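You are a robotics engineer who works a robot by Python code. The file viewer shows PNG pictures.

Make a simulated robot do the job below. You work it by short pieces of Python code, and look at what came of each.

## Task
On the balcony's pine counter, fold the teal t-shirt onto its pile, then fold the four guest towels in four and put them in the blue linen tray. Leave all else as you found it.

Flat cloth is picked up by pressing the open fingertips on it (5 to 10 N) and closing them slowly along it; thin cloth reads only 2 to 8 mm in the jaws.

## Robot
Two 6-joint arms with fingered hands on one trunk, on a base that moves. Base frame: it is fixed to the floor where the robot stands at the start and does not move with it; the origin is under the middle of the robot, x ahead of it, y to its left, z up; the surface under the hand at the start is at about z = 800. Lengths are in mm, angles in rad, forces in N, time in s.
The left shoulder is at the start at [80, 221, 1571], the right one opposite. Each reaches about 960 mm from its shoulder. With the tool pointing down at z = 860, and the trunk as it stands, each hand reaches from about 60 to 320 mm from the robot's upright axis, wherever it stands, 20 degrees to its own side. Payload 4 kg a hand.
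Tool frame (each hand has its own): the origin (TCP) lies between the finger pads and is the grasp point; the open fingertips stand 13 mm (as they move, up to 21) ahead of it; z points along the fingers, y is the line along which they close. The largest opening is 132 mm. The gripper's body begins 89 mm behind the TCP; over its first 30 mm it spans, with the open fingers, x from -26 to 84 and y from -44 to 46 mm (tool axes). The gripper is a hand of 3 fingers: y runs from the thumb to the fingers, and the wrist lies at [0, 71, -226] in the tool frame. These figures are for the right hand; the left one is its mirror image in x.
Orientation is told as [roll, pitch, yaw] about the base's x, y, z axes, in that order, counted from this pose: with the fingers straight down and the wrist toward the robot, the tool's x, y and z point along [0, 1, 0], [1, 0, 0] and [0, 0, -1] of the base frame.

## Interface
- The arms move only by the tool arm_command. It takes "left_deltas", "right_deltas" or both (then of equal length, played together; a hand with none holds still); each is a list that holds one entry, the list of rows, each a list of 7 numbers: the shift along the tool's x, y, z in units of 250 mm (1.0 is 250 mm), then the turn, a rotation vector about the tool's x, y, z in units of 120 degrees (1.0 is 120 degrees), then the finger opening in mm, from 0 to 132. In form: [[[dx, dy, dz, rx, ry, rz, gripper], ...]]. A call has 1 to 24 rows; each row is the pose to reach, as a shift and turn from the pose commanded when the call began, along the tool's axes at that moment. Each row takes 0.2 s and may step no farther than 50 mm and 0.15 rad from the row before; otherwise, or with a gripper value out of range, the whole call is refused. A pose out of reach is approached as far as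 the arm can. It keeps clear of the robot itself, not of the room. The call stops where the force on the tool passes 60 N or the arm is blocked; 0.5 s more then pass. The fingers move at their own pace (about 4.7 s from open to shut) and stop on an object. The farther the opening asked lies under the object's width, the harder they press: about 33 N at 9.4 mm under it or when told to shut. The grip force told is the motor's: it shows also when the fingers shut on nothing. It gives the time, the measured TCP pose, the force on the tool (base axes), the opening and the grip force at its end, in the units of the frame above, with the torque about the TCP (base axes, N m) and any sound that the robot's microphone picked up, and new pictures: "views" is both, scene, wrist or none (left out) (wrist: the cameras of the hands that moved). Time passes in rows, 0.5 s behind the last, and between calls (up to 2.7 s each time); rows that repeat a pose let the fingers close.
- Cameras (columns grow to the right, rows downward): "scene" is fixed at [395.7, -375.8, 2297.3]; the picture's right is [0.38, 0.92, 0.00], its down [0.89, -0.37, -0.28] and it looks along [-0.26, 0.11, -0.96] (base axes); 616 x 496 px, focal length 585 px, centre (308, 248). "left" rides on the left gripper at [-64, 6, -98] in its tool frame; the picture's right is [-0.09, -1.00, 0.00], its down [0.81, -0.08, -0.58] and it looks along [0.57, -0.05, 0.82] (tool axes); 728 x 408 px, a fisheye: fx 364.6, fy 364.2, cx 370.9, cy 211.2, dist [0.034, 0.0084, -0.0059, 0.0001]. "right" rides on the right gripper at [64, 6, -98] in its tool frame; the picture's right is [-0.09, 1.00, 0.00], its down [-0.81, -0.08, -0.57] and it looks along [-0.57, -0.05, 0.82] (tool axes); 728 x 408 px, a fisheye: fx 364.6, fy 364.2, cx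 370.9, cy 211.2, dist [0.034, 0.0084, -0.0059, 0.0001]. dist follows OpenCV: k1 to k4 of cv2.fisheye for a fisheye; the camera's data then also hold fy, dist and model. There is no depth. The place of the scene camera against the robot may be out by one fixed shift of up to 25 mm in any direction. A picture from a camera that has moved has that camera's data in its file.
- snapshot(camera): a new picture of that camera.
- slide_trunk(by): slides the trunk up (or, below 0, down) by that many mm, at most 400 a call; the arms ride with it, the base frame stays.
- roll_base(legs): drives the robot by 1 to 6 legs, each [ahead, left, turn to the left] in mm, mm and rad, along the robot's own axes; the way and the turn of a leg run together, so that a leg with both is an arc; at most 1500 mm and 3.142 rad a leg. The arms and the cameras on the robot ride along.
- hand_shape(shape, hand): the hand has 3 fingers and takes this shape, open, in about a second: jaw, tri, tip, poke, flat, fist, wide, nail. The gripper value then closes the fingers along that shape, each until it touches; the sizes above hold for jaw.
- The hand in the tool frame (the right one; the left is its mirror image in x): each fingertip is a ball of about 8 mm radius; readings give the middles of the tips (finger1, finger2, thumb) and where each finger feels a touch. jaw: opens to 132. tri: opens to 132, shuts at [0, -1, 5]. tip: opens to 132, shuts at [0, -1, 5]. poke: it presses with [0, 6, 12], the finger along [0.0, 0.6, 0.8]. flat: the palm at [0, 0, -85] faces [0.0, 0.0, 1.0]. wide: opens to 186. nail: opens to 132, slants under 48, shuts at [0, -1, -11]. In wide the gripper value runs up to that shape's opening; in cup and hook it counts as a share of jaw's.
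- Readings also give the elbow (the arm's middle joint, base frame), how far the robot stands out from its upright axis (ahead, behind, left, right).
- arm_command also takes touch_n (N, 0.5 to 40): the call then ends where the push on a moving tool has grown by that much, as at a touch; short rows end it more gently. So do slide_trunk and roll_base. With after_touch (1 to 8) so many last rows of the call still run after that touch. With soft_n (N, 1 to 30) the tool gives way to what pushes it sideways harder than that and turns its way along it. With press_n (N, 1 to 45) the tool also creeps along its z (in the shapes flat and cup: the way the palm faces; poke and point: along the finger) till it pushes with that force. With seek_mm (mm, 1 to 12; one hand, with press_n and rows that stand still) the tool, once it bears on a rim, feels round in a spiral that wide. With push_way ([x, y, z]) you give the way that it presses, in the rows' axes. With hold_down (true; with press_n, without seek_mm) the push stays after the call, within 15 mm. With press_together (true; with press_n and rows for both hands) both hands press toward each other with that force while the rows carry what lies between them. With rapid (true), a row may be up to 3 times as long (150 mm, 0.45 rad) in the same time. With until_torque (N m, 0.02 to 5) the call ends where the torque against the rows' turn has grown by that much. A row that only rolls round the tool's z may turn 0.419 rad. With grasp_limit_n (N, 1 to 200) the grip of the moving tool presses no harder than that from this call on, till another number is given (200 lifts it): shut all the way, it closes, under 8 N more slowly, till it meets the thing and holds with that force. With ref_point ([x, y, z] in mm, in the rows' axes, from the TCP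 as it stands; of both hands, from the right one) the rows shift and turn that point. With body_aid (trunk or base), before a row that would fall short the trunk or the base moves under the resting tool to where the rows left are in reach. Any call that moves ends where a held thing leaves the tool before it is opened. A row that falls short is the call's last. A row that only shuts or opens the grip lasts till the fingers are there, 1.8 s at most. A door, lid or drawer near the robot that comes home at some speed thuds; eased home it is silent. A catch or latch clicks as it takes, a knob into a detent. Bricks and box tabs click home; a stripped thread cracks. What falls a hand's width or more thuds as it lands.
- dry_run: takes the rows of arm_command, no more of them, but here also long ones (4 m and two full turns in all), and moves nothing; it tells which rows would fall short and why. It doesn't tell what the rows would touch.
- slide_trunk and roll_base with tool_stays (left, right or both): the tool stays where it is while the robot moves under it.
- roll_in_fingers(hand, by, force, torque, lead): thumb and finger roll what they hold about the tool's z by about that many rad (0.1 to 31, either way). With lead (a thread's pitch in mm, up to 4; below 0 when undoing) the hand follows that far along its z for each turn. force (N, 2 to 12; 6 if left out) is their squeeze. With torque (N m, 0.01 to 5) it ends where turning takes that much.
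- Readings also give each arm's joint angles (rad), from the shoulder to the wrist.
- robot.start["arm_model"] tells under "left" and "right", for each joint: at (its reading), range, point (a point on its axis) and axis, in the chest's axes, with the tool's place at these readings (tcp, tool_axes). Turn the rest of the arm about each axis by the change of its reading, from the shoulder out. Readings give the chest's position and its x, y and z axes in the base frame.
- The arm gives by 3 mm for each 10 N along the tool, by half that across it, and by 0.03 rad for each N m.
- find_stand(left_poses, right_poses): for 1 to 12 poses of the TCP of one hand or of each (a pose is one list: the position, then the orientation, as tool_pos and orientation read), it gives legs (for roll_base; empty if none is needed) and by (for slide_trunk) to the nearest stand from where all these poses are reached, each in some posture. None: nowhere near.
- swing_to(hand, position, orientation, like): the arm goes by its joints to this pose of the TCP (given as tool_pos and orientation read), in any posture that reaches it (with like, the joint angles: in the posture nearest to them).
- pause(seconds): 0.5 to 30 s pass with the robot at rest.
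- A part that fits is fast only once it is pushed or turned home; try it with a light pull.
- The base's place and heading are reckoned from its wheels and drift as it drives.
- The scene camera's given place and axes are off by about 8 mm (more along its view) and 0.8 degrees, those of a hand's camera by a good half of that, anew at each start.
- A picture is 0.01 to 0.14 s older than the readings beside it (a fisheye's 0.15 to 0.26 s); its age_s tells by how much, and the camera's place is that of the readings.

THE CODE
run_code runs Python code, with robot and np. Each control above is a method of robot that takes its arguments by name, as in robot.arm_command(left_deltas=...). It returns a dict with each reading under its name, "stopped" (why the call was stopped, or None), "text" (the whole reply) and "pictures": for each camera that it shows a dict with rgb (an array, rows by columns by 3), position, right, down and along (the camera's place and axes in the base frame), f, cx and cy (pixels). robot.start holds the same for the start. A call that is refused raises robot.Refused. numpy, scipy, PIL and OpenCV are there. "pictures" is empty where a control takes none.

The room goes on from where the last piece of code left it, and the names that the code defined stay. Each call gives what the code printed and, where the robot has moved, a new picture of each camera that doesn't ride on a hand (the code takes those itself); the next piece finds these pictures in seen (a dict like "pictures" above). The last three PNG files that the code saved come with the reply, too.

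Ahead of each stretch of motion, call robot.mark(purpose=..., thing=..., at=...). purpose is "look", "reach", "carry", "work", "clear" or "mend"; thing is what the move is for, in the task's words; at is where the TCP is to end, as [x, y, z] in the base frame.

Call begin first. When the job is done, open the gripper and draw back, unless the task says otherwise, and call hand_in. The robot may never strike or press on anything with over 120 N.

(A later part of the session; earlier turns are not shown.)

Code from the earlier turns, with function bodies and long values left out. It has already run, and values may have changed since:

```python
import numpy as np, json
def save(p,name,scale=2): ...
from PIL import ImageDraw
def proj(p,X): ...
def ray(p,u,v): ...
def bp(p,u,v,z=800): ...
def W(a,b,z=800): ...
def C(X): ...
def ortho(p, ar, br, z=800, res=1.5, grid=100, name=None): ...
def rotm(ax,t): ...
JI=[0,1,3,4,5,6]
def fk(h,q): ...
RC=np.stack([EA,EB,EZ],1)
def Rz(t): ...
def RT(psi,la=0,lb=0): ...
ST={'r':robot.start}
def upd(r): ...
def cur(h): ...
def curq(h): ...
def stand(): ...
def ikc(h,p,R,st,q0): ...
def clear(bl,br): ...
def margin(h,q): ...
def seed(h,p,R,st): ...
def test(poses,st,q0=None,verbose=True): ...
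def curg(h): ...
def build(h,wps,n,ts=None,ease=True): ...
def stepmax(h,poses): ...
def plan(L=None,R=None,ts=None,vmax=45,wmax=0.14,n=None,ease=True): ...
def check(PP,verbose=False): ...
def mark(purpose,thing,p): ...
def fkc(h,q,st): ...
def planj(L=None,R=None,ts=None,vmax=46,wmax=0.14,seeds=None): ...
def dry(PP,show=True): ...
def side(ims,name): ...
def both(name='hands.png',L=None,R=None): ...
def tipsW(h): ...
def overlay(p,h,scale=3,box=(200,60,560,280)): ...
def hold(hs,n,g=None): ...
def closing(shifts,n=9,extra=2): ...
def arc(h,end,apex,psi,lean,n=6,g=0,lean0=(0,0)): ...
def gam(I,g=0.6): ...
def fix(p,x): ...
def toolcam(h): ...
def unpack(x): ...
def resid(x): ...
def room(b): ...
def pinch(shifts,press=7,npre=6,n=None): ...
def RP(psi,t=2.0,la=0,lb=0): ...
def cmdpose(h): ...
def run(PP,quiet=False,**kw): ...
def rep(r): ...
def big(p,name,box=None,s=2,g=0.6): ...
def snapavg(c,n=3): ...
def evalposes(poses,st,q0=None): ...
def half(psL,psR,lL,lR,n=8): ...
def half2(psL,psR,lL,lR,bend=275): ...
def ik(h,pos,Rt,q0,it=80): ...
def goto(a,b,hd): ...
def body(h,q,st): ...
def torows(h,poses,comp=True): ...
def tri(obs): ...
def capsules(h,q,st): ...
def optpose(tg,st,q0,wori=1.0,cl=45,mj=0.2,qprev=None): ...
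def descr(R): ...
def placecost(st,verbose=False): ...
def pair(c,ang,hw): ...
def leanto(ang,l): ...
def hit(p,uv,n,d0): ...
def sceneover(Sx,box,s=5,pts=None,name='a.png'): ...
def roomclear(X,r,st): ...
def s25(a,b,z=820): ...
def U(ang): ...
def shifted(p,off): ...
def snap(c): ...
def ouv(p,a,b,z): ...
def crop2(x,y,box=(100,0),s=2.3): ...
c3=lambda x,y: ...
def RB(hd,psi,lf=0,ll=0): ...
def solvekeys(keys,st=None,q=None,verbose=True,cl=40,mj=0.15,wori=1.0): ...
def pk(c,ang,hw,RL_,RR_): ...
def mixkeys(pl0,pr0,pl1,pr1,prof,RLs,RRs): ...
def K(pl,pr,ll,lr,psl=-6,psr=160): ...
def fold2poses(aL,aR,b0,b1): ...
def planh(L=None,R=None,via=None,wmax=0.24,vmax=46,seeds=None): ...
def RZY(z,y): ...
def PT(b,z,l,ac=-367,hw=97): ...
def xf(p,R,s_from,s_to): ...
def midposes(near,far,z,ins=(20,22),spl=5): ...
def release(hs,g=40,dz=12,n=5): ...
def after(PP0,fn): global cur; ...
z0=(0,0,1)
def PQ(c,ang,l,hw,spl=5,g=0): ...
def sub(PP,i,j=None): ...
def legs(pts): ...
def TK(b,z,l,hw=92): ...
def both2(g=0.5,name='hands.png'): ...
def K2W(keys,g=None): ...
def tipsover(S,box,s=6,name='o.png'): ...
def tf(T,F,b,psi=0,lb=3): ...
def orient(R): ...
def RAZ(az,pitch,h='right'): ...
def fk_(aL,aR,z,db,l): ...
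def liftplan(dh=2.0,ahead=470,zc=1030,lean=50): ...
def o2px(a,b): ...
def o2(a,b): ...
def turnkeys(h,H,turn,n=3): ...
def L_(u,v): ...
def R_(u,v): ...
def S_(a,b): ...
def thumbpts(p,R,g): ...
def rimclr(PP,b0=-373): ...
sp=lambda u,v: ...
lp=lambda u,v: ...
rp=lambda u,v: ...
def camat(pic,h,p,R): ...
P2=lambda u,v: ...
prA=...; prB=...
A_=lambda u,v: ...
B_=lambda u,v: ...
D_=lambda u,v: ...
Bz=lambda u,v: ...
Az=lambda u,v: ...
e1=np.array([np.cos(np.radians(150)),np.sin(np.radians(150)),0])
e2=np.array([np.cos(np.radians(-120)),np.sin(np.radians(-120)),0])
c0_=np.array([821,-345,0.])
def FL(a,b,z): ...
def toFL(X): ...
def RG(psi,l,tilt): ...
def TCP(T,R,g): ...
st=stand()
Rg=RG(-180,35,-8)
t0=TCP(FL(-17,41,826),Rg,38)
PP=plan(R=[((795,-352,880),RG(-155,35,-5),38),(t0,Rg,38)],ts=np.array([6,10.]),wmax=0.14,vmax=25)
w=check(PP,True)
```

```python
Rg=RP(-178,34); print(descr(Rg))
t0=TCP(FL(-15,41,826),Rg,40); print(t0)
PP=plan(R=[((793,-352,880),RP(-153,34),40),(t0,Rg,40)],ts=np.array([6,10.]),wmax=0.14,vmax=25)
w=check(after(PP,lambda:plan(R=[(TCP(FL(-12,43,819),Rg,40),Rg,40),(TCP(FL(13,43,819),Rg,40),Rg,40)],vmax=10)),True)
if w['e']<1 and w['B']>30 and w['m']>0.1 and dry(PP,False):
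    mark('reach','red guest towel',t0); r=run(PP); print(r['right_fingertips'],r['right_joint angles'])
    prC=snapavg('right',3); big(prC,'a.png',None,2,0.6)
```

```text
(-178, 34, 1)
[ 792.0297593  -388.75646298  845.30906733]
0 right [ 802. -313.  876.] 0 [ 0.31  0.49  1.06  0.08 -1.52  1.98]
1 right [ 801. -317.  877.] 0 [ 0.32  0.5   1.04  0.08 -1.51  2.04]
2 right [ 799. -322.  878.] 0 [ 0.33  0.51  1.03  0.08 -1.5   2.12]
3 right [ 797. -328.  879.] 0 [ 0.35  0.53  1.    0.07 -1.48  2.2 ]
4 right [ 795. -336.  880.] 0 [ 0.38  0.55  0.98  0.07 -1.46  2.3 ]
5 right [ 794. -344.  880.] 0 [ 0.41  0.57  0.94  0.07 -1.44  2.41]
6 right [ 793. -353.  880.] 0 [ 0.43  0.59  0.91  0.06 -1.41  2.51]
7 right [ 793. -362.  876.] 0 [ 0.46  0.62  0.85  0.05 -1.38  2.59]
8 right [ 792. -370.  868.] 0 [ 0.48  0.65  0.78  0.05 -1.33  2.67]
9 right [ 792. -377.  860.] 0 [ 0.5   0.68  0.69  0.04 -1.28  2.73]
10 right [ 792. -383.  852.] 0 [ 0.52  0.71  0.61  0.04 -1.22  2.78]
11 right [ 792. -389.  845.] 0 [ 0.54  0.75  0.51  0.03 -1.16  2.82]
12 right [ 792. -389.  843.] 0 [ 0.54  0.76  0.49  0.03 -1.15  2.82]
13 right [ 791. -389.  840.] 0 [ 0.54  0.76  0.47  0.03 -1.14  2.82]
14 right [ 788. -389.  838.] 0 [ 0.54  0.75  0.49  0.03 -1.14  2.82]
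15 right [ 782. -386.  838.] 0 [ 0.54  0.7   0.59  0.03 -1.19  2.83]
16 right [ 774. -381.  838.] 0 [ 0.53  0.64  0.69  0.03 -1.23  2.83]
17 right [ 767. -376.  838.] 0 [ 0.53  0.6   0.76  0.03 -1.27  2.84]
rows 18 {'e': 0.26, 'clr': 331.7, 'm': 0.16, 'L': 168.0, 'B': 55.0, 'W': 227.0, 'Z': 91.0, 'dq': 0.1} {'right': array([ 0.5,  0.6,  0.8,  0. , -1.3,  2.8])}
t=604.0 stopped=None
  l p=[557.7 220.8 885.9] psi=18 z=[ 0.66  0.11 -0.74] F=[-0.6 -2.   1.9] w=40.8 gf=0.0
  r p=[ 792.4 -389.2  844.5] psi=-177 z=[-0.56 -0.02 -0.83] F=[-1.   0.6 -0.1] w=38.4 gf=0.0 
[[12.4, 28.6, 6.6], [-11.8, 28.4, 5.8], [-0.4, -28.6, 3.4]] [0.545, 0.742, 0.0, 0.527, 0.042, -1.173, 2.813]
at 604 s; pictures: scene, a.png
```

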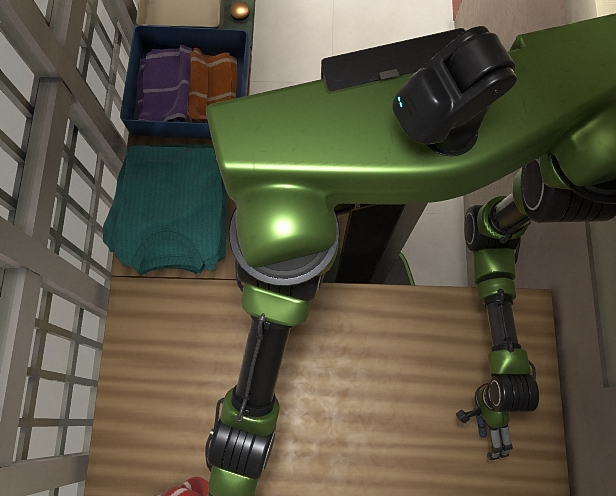

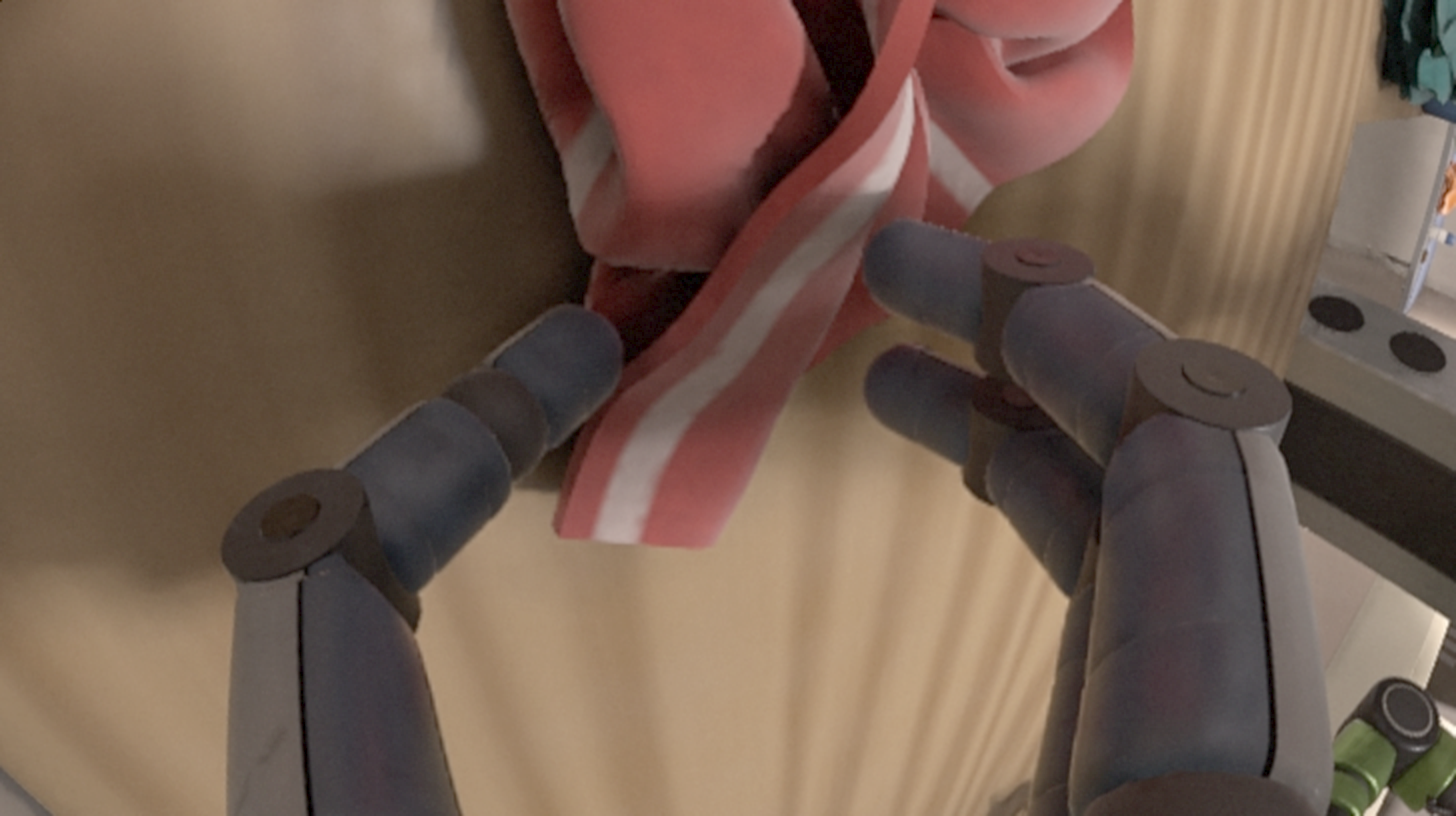

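```python
C_=lambda u,v:(prC,(u/2,v/2))
for nm,o in [('corner',[B_(676,102),A_(509,77),C_(558,535)]),('stripe in',[Bz(245,580),Az(188,503),C_(640,543)]),('bend',[Bz(220,955),Az(197,778),C_(713,546)])]:
    X,e=tri(o); print(nm,X,e,toFL(X))
def curve(pC,ptsC,pB,ptsB):
    ptsB=np.array(ptsB,float); d=np.concatenate([np.linspace(a,b,30) for a,b in zip(ptsB[:-1],ptsB[1:])])
    for uv in ptsC:
        best=min((tri([(pC,uv),(pB,tuple(x))]) for x in d),key=lambda t:t[1][0]); print(uv,best[0],best[1],toFL(best[0]))
edgeB=[(310+u/8,25+v/8) for u,v in ((222,212),(400,180),(560,170),(700,178),(900,186),(1280,200))]+[(370+800/7,345/7),(370+1100/7,350/7)]
print('edge'); curve(prC,[(u/2,v/2) for u,v in ((572,465),(590,425),(625,370),(670,325),(712,272),(760,205))],prB,edgeB)
rimB=[(310+u/8,25+v/8) for u,v in ((660,165),(770,100),(900,75),(1020,62),(1150,70))]
print('rim'); curve(prC,[(u/2,v/2) for u,v in ((586,300),(594,265))],prB,rimB)
I=big(prC,None,(240,80,420,290),5,0.45); d=ImageDraw.Draw(I)
for t in ((-15,41,826),(-12,43,819),(0,43,819),(13,43,819)):
    uv=(ouv(prC,*FL(*t))-[240,80])*5; d.ellipse([uv[0]-4,uv[1]-4,uv[0]+4,uv[1]+4],fill=(0,255,0))
I.save('a.png')
```

```text
corner [ 822.3 -344.5  817.6] [0.8, 0.9, 0.9] (-1, -1, 818)
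stripe in [ 804.8 -333.9  819.4] [1.3, 0.6, 1.4] (20, -2, 819)
bend [ 785.4 -321.3  818.4] [1.2, 1.1, 1.9] (43, -3, 818)
edge
(286.0, 232.5) [ 815.3 -355.9  812.1] [0.0, 0.0] (-1, 12, 812)
(295.0, 212.5) [ 810.6 -365.6  815.1] [0.0, 0.0] (-1, 23, 815)
(312.5, 185.0) [ 803.2 -377.4  819.5] [0.1, 0.1] (-1, 37, 820)
(335.0, 162.5) [ 797.2 -388.5  828.6] [0.1, 0.1] (-1, 50, 829)
(356.0, 136.0) [ 791.8 -399.1  835.4] [0.0, 0.0] (-2, 61, 835)
(380.0, 102.5) [ 786.6 -411.1  842.4] [0.1, 0.1] (-3, 74, 842)
rim
(293.0, 150.0) [ 802.1 -386.4  804.2] [0.9, 0.9] (-4, 45, 804)
(297.0, 132.5) [ 796.6 -389.5  794.3] [0.0, 0.0] (-1, 51, 794)
at 604 s; pictures: a.png
```

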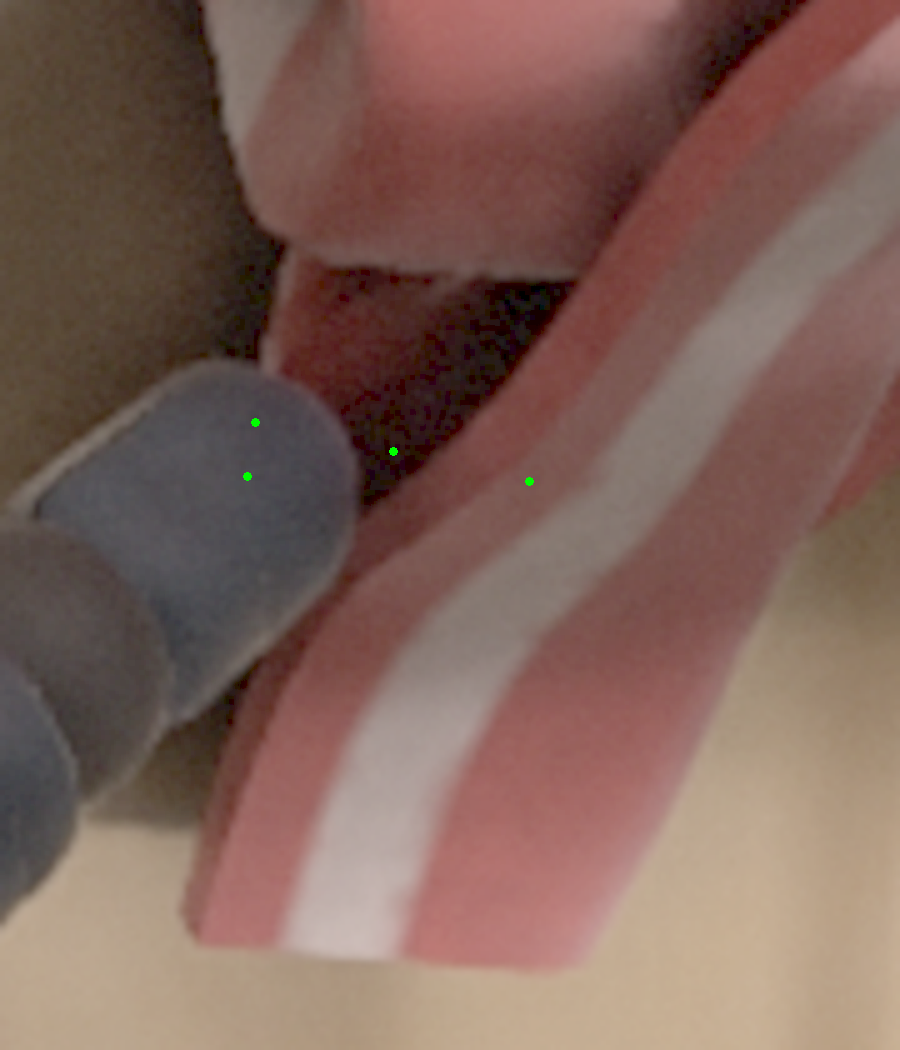

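```python
pts=[(-12,42.5,817),(0,48,816),(11,52,817),(16,49,824)]
PP=plan(R=[(TCP(FL(*t),Rg,40),Rg,40) for t in pts],vmax=8)
w=check(PP)
if w['e']<1 and w['B']>30 and dry(PP,False):
    mark('reach','red guest towel',TCP(FL(19,25,830),Rg,10)); r=run(PP)
    prD=snapavg('right',3); big(prD,'a.png',(150,0,600,340),3,0.5)
```

```text
rows 10 {'e': 0.3, 'clr': 331.71, 'm': 0.17, 'L': 168.0, 'B': 55.0, 'W': 227.0, 'Z': 88.0, 'dq': 0.09} {'right': array([ 0.5,  0.6,  0.8,  0. , -1.3,  2.8])}
t=606.4 stopped=None
  l p=[557.7 221.  885.9] psi=18 z=[ 0.66  0.11 -0.74] F=[-0.5 -1.9  1.2] w=40.8 gf=0.0
  r p=[ 761.6 -379.8  843.1] psi=-178 z=[-0.56 -0.02 -0.83] F=[-0.2 -0.1 -0.3] w=38.7 gf=0.1
at 606 s; pictures: scene, a.png
```

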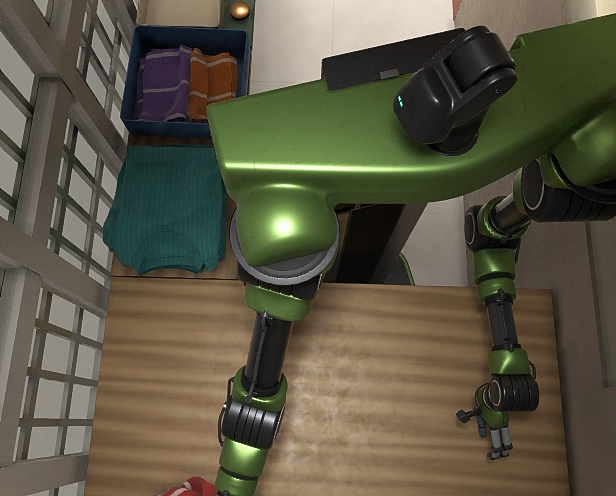

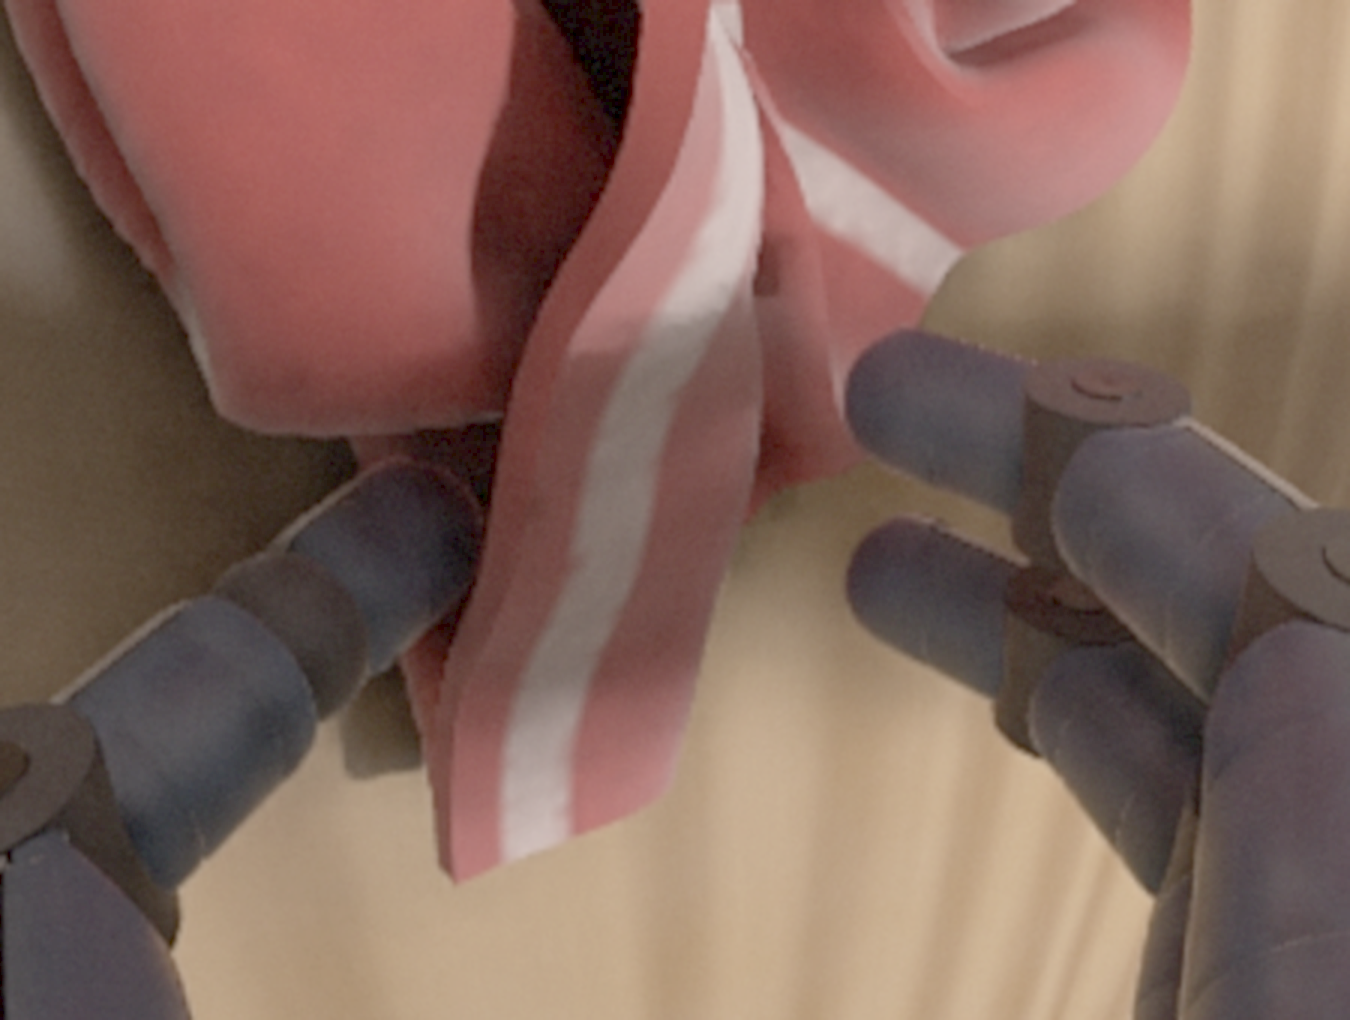

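```python
Dz=lambda u,v:(150+u/3,v/3); p,R=cur('right'); o=RC.T@prD['position']
for nm,X in [('corner',(821.5,-345,817)),('stripe in',(804.6,-333.8,820)),('bend',(785,-321.4,818)),('shadow',(824,-348.5,800)),('rim',(802,-386.4,804))]:
    print(nm,((ouv(prD,*X)-[150,0])*3).round())
sh=hit(prD,Dz(350,778),z0,800); print('shadow now',sh)
for nm,uv in [('corner',(455,882)),('stripe out',(501,862)),('stripe in',(570,837)),('bend',(668,790)),('edge mid',(492,640)),('edge thumb',(522,540)),('edge hi',(568,360))]:
    print(nm,[(toFL(hit(prD,Dz(*uv),z0,z)),(R.T@(hit(prD,Dz(*uv),z0,z)-p)).round().astype(int).tolist()) for z in (812,822,832,842)])
# collinear fit
rays=[RC.T@ray(prD,*Dz(*uv)) for uv in ((455,882),(501,862),(570,837),(668,790))]
from scipy.optimize import least_squares
for ds in ([0,9,21,43],[0,9,21,38]):
    f=lambda t:[np.linalg.norm(rays[i]*t[i]-rays[j]*t[j])-(ds[j]-ds[i]) for i in range(4) for j in range(i+1,4)]
    for t0_ in ([130,135,140,150],[150,145,140,135]):
        s_=least_squares(f,t0_); print(round(s_.cost,2),[toFL(o+rays[i]*s_.x[i]) for i in range(4)])
```

```text
corner [173. 841.]
stripe in [322. 865.]
bend [460. 861.]
shadow [123. 757.]
rim [200. 463.]
shadow now [ 794. -329.  800.]
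corner [((48, -11, 812), [-68, -39, 11]), ((40, -3, 822), [-57, -35, 2]), ((33, 4, 832), [-47, -31, -8]), ((26, 11, 842), [-37, -28, -17])]
stripe out [((55, -7, 812), [-68, -32, 16]), ((48, 0, 822), [-58, -29, 6]), ((39, 8, 832), [-47, -25, -4]), ((31, 14, 842), [-37, -23, -14])]
stripe in [((67, -3, 812), [-71, -21, 23]), ((58, 4, 822), [-60, -19, 12]), ((49, 11, 832), [-49, -17, 2]), ((40, 19, 842), [-38, -14, -8])]
bend [((84, 7, 812), [-71, -5, 34]), ((73, 13, 822), [-60, -5, 22]), ((63, 19, 832), [-50, -4, 11]), ((52, 26, 842), [-39, -3, -1])]
edge mid [((40, 30, 812), [-29, -26, 20]), ((33, 34, 822), [-21, -23, 10]), ((26, 38, 832), [-14, -21, -1]), ((19, 42, 842), [-7, -19, -11])]
edge thumb [((38, 45, 812), [-15, -21, 24]), ((32, 49, 822), [-9, -18, 13]), ((26, 52, 832), [-2, -16, 3]), ((19, 54, 842), [3, -14, -8])]
edge hi [((36, 70, 812), [8, -12, 30]), ((29, 71, 822), [12, -10, 19]), ((23, 72, 832), [16, -9, 8]), ((17, 73, 842), [20, -7, -3])]
0.0 [(14, 24, 858), (22, 23, 853), (33, 23, 849), (54, 25, 841)]
0.0 [(14, 24, 858), (22, 23, 853), (33, 23, 849), (54, 25, 841)]
0.0 [(-129, 171, 1049), (-132, 164, 1045), (-138, 155, 1039), (-145, 142, 1031)]
0.0 [(47, -10, 813), (51, -3, 818), (57, 5, 823), (64, 19, 831)]
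at 606 s; pictures: none, as the robot has not moved
```

```python
R1=RP(-182,18)
P0=plan(R=[(TCP(FL(17,41,819),R1,40),R1,40)],vmax=8,wmax=0.08)
pc=P0['right'][-1][0]
PP={'right':P0['right']+[(pc+R1[:,1]*0.5*i+[0,0,-0.3*i],R1,g_) for i,g_ in enumerate((35,30,25,20,16,16))]}
print([toFL(pc+R1@np.array(t)) for t in ((12,28.6,5),(-12,28.6,5),(0,-28.6,4))])
w=check(PP)
if w['e']<1 and w['B']>30 and w['m']>0.05 and dry(PP,False):
    r=run(PP); print(r['right_fingertips'])
    prE=snapavg('right',3); big(prE,'a.png',(150,0,600,340),3,0.5)
```

```text
[(60, 77, 836), (71, 56, 836), (17, 41, 819)]
rows 11 {'e': 0.01, 'clr': 331.71, 'm': 0.14, 'L': 168.0, 'B': 95.0, 'W': 237.0, 'Z': 96.0, 'dq': 0.1} {'right': array([ 0.6,  0.3,  1.2,  0.1, -1.2,  2.9])}
t=610.0 stopped=None
  l p=[557.5 221.  885.9] psi=18 z=[ 0.66  0.11 -0.74] F=[-0.3 -1.9  1.4] w=40.8 gf=0.1
  r p=[ 756.9 -370.9  831. ] psi=178 z=[-0.3   0.01 -0.95] F=[0.1 0.  0.3] w=11.7 gf=1.7 
[[11.9, 13.2, 3.7], [-12.1, 11.7, 4.8], [-0.4, -12.0, 2.9]]
at 610 s; pictures: scene, a.png
```

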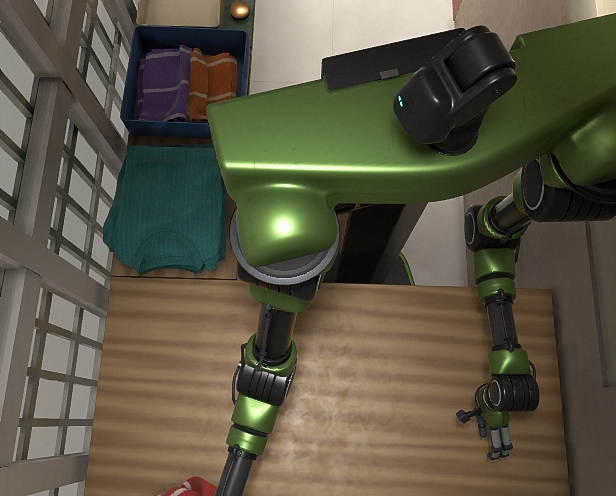

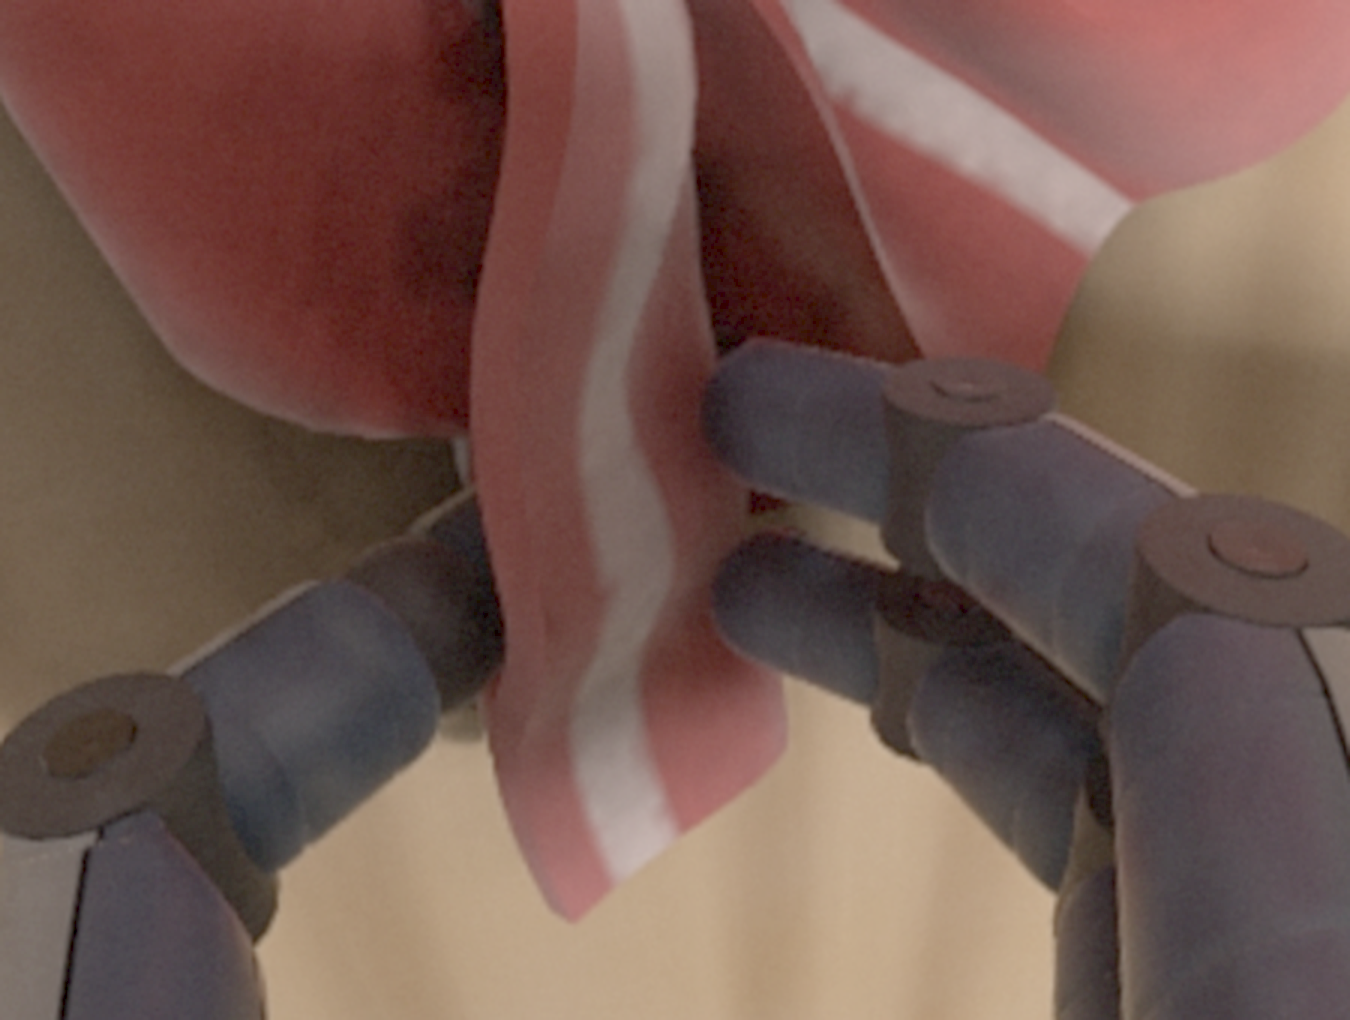

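```python
p,R=cur('right'); o=RC.T@prE['position']
for ds in ([0,9,21,43],):
    rays=[RC.T@ray(prE,*Dz(*uv)) for uv in ((575,922),(615,885),(678,836),(787,745))]
    f=lambda t:[np.linalg.norm(rays[i]*t[i]-rays[j]*t[j])-(ds[j]-ds[i]) for i in range(4) for j in range(i+1,4)]
    for t0_ in ([125,130,135,145],[140,140,140,140]):
        s_=least_squares(f,t0_); print(round(s_.cost,2),[(R.T@(o+rays[i]*s_.x[i]-p)).round().astype(int).tolist() for i in range(4)])
for nm,uv in [('corner',(575,922)),('bend',(787,745)),('edge',(545,600)),('stripe',(635,560))]:
    d=R.T@RC.T@ray(prE,*Dz(*uv)); oo=R.T@(o-p); print(nm,[(oo+d*(z-oo[2])/d[2]).round().astype(int).tolist() for z in (-25,-15,-5,5,15)])
print('shadow',hit(prE,Dz(450,742),z0,800),toFL(hit(prE,Dz(450,742),z0,800)))
```

```text
0.02 [[170, 27, -197], [163, 21, -197], [155, 12, -198], [138, -1, -194]]
0.02 [[-55, -17, -8], [-49, -10, -7], [-41, -2, -7], [-23, 12, -11]]
corner [[-35, -13, -25], [-47, -15, -15], [-59, -17, -5], [-71, -20, 5], [-83, -22, 15]]
bend [[-11, 11, -25], [-20, 12, -15], [-29, 12, -5], [-37, 13, 5], [-46, 14, 15]]
edge [[7, -9, -25], [1, -11, -15], [-6, -13, -5], [-12, -15, 5], [-19, -17, 15]]
stripe [[10, -1, -25], [4, -2, -15], [-2, -3, -5], [-8, -4, 5], [-14, -5, 15]]
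shadow [ 787. -325.  800.] (39, 0, 800)
at 610 s; pictures: none, as the robot has not moved
```

```python
dv=16*(0.28*e1-0.96*e2)
PP={'right':[(p,R,20)]+[(p+dv*f+[0,0,1.0*f],R,20) for f in (0.15,0.4,0.7,0.92,1)]}
w=check(PP)
if w['e']<1 and w['m']>0.05:
    r=run(PP); print(r['right_fingertips'])
    prF=snapavg('right',2); big(prF,'a.png',(150,0,600,340),3,0.5)
```

```text
rows 6 {'e': 0.02, 'clr': 331.71, 'm': 0.11, 'L': 168.0, 'B': 123.0, 'W': 243.0, 'Z': 98.0, 'dq': 0.01} {'right': array([ 0.5,  0.3,  1.2,  0.1, -1.2,  2.9])}
t=612.5 stopped=None
  l p=[557.5 221.  885.9] psi=18 z=[ 0.66  0.11 -0.74] F=[-0.5 -1.9  1.5] w=40.8 gf=0.2
  r p=[ 761.1 -355.6  832.3] psi=178 z=[-0.3   0.01 -0.95] F=[-0.1  0.4  0. ] w=18.3 gf=0.0 
[[12.5, 18.1, 5.1], [-12.3, 18.0, 4.9], [-0.6, -18.4, 4.6]]
at 613 s; pictures: scene, a.png
```

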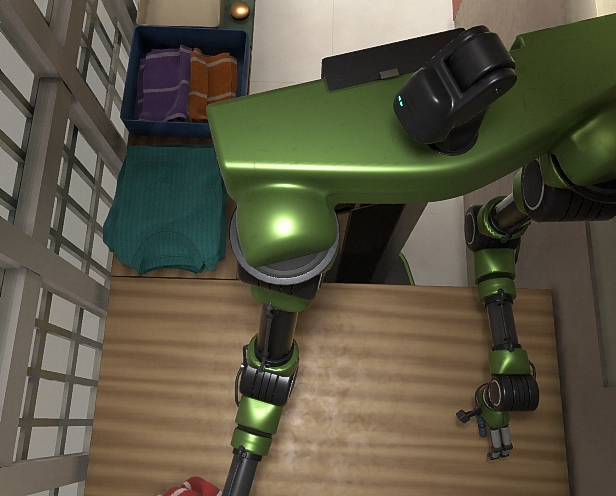

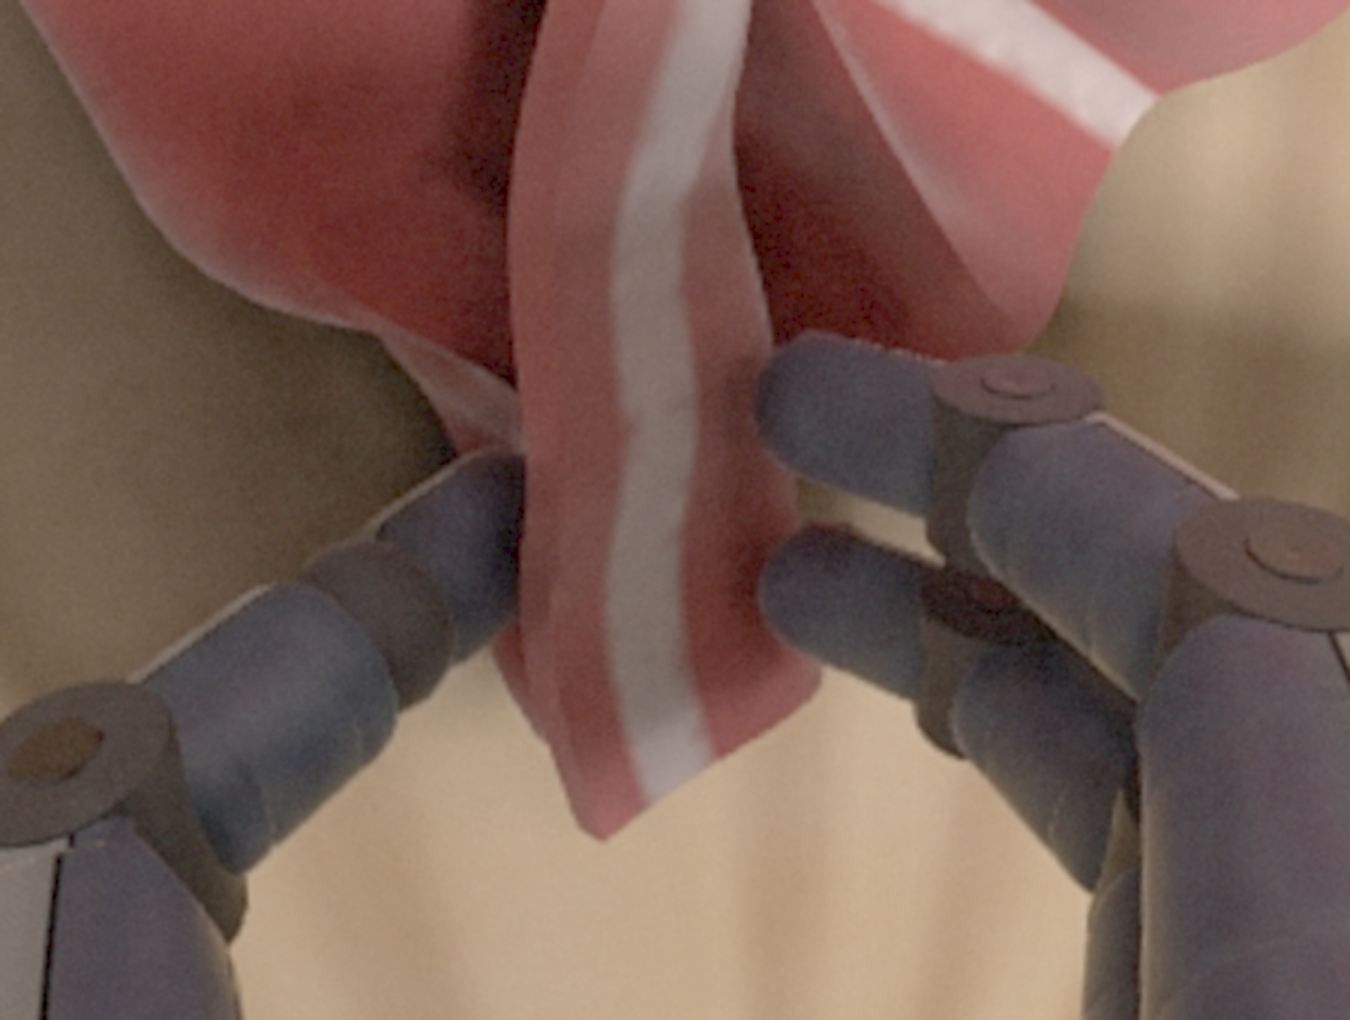

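```python
p,R=cur('right')
PP={'right':[(p+np.array([0,0,-1.5])*min(1,(i+1)/2),R,g_) for i,g_ in enumerate((14,8,2,0,0,0))]}
r=run(PP); print(r['right_fingertips'])
prF=snapavg('right',2); big(prF,'a.png',(150,0,600,340),3,0.5)
```

```text
t=614.1 stopped=None
  l p=[557.5 221.  885.9] psi=18 z=[ 0.66  0.11 -0.74] F=[-0.6 -1.8  1.4] w=40.8 gf=0.1
  r p=[ 761.  -355.9  831.3] psi=178 z=[-0.3   0.01 -0.95] F=[-0.2  0.4  0.2] w=11.4 gf=32.9 
[[11.6, 9.5, 3.4], [-11.7, 10.5, 2.6], [0.8, -9.0, 1.6]]
at 615 s; pictures: scene, a.png
```

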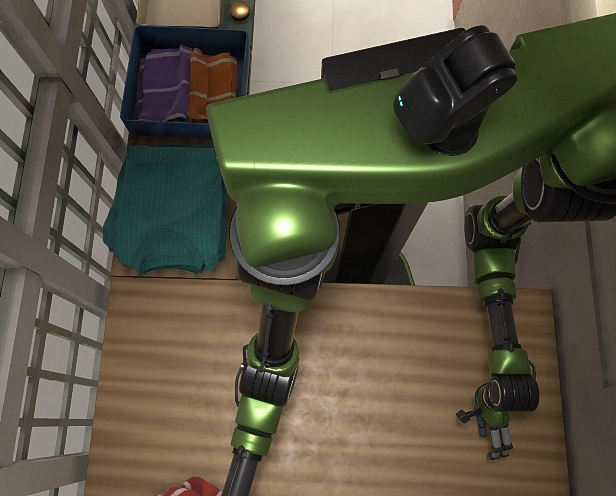

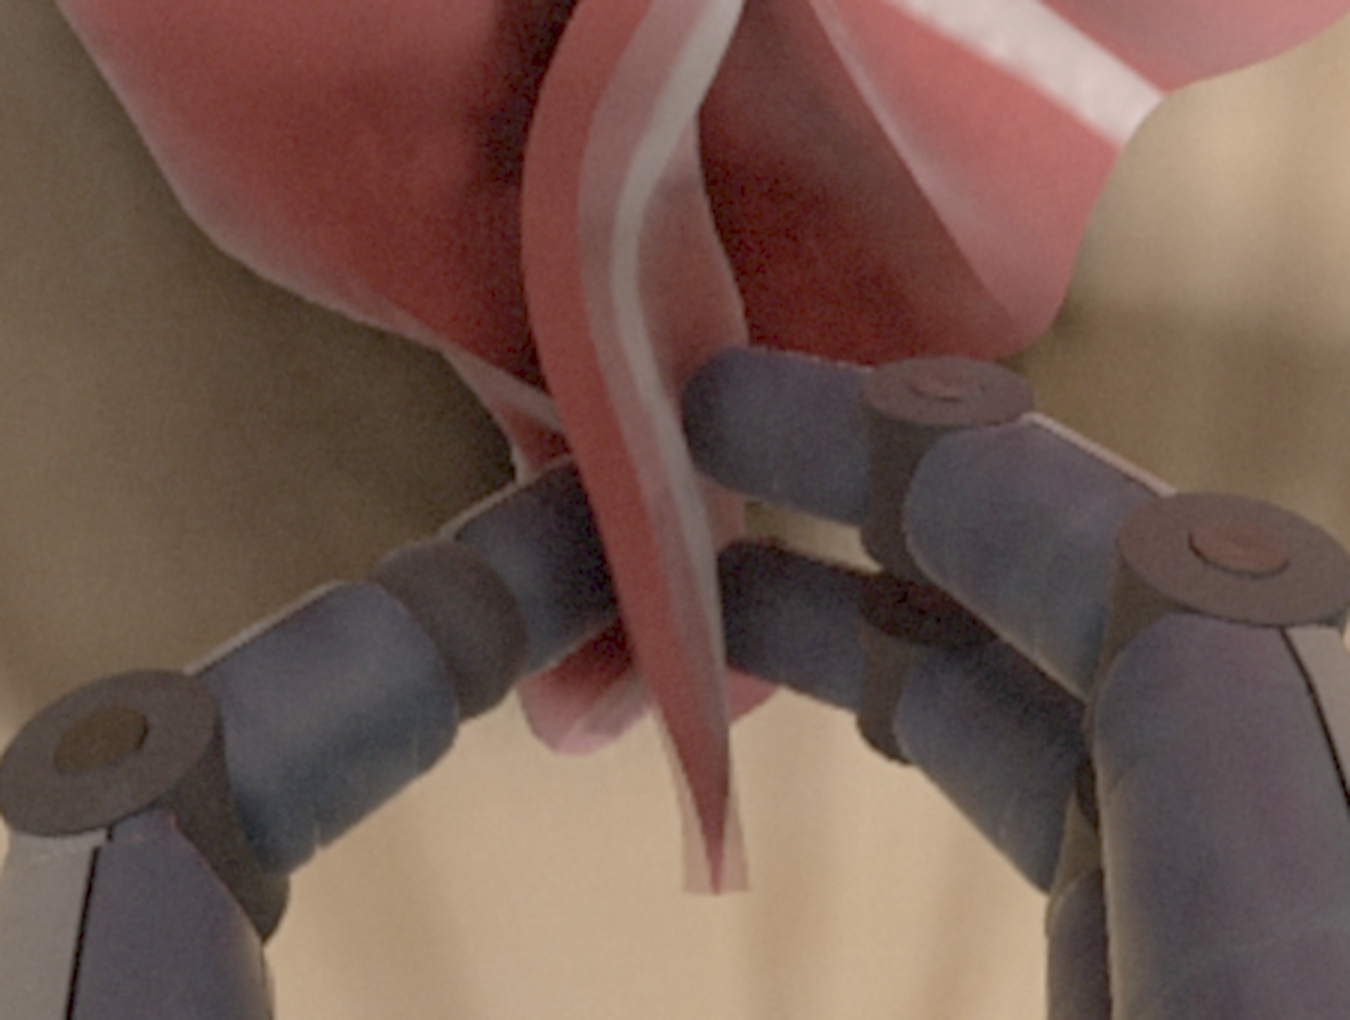

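```python
SH=(-69,-58,-3.5,1586)
mark('carry','red guest towel',[460,-190,1300])
r=upd(robot.slide_trunk(by=125)); rep(r); st=stand(); print(st)
HR=xf((460,-190,1305),RT(0,-70,0),SH,st); HL=xf((335,-10,1130),RT(30,-48,48),SH,st); print(HR[0].round(),HL[0].round())
PP=planh(R=[(HR[0],HR[1],0)],L=[(HL[0],HL[1],44)],via={'right':[(725,-325,1070),(700,-190,1215)]},wmax=0.2,vmax=40)
w=check(PP); print([(x[0].round().tolist(),descr(x[1])) for x in PP['right']][::2]); print(stepmax('right',PP['right']),stepmax('left',PP['left']))
prF=snap('right'); big(prF,'a.png',None,1.5,0.6)
```

```text
t=617.0 stopped=None
  l p=[ 557.1  221.6 1009.6] psi=18 z=[ 0.66  0.11 -0.74] F=[-0.  -2.4  0.3] w=40.8 gf=0.0
  r p=[ 761.  -355.   954.6] psi=178 z=[-0.3   0.01 -0.95] F=[-0.4  0.2 -0.2] w=11.1 gf=32.9 
(np.float64(149.6864014574992), np.float64(-35.36072989496097), np.float64(15.276449954985322), np.float64(1585.9))
[ 693.   10. 1305.] [ 517.  140. 1130.]
rows 23 {'e': 0.29, 'clr': 173.78, 'm': 0.07, 'L': 87.0, 'B': 127.0, 'W': 266.0, 'Z': 230.0, 'dq': 0.15} {'left': array([ 0.2, -0.4,  2.1,  1.1, -1.7,  0.1]), 'right': array([-0.4,  0. ,  2.4, -0.2, -1.9,  0.2])}
[([757.0, -355.0, 963.0], (-176, 17, 4)), ([750.0, -352.0, 983.0], (-164, 16, 12)), ([742.0, -347.0, 1007.0], (-150, 11, 21)), ([733.0, -336.0, 1039.0], (-134, 3, 30)), ([723.0, -321.0, 1079.0], (-115, -9, 37)), ([713.0, -284.0, 1131.0], (-94, -25, 39)), ([704.0, -229.0, 1185.0], (-71, -41, 35)), ([699.0, -175.0, 1225.0], (-49, -55, 25)), ([696.0, -122.0, 1255.0], (-28, -64, 13)), ([694.0, -73.0, 1277.0], (-10, -68, 0)), ([693.0, -30.0, 1293.0], (5, -68, -12)), ([693.0, 10.0, 1305.0], (19, -66, -23))]
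[np.float64(38.833749409081825), np.float64(0.19606737296079246)] [np.float64(8.843242714321589), np.float64(0.06012579315174975)]
at 618 s; pictures: scene, a.png
```

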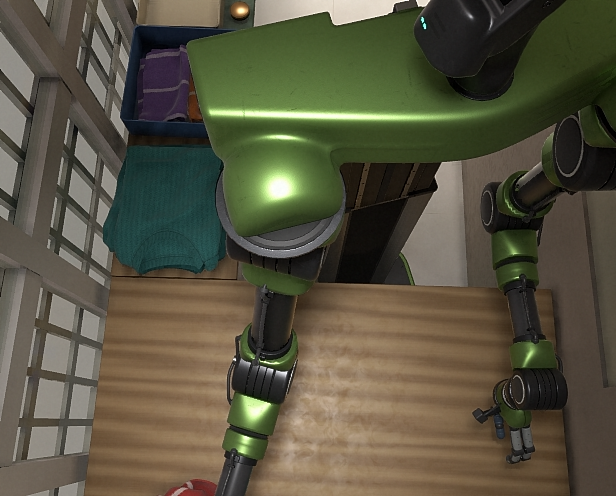

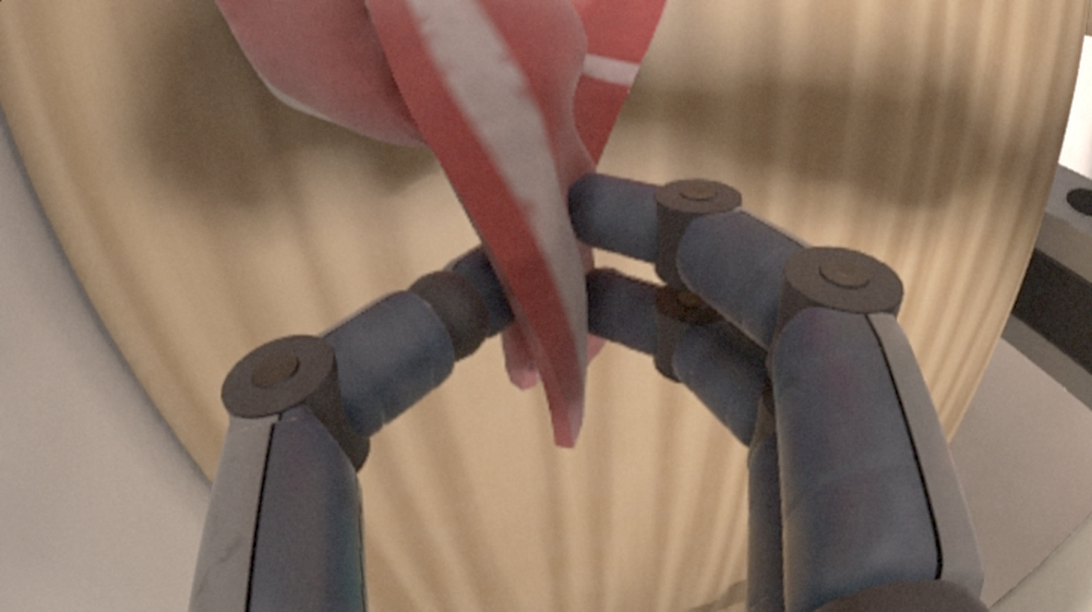

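```python
prF=snapavg('right',4); big(prF,'a.png',(240,0,480,320),4,0.55); S0=snapavg('scene',3); big(S0,'b.png',(130,430,270,496),7,0.7); print(ST['r']['right_fingertips'])
```

```text
[[11.6, 9.5, 3.4], [-11.7, 10.5, 2.6], [0.8, -9.0, 1.6]]
at 622 s; pictures: a.png, b.png
```

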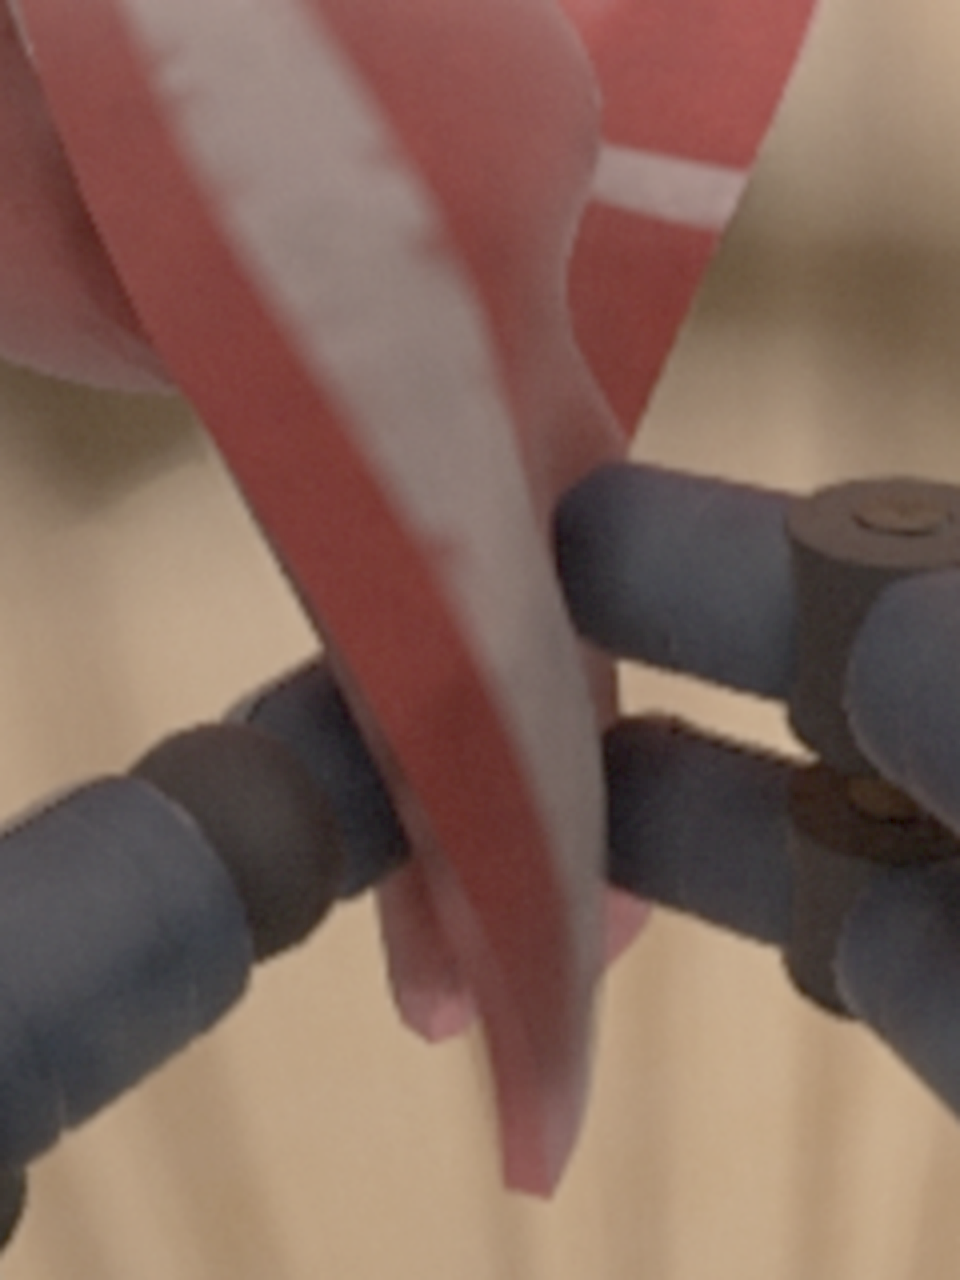

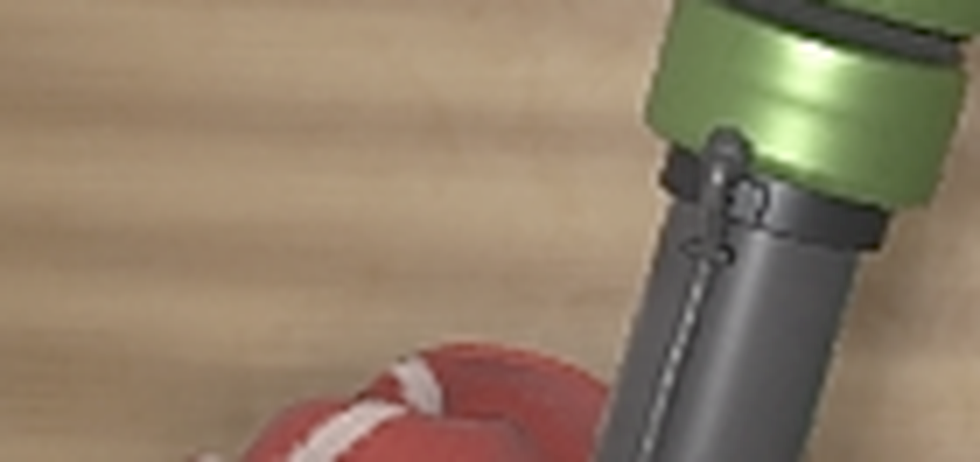

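```python
PP=planh(R=[(HR[0],HR[1],0)],L=[(HL[0],HL[1],44)],via={'right':[(725,-330,1090),(700,-190,1240)]},wmax=0.142,vmax=40)
w=check(PP); print(stepmax('right',PP['right']))
if w['e']<2 and w['clr']>25 and w['B']>30 and w['L']>30 and dry(sub(PP,0,24),False):
    r=run(PP)
    if not r['stopped'] and r['right_grip_width']>6:
        r=upd(robot.roll_base(legs=legs([(-69,-58,-3.5)]))); rep(r); print(stand())
    Rr=snap('right'); Ll=snap('left'); S1=snap('scene')
    big(Rr,'r.png',s=2,g=0.6); big(Ll,'l.png',s=2,g=0.6); tipsover(S1,(240,280,460,480),5,'s.png')
```

```text
rows 32 {'e': 0.29, 'clr': 173.77, 'm': 0.06, 'L': 87.0, 'B': 125.0, 'W': 264.0, 'Z': 229.0, 'dq': 0.11} {'left': array([ 0.2, -0.4,  2.1,  1.1, -1.7,  0.1]), 'right': array([-0.4,  0. ,  2.4, -0.2, -1.9,  0.2])}
[np.float64(29.420031656538768), np.float64(0.14121190343936718)]
t=633.0 stopped=None
  l p=[ 516.5  140.7 1130.4] psi=58 z=[ 0.83 -0.41 -0.38] F=[-1.1 -2.6  1.7] w=42.3 gf=0.0
  r p=[ 692.6    9.9 1304.6] psi=19 z=[ 0.89  0.3  -0.34] F=[-1.6 -0.1 -0.6] w=9.6 gf=33.1 
t=635.4 stopped=None
  l p=[ 333.9  -12.3 1130.9] psi=39 z=[ 0.65 -0.66 -0.38] F=[-2.  -2.1  1.6] w=42.3 gf=0.0
  r p=[ 458.3 -192.9 1305.6] psi=-0 z=[ 0.94 -0.   -0.34] F=[-1.6  1.1 -0.1] w=9.6 gf=33.2 
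(np.float64(-70.85141342875959), np.float64(-59.08059931269305), np.float64(-3.287382607253347), np.float64(1585.6))
at 636 s; pictures: scene, r.png, l.png, s.png
```

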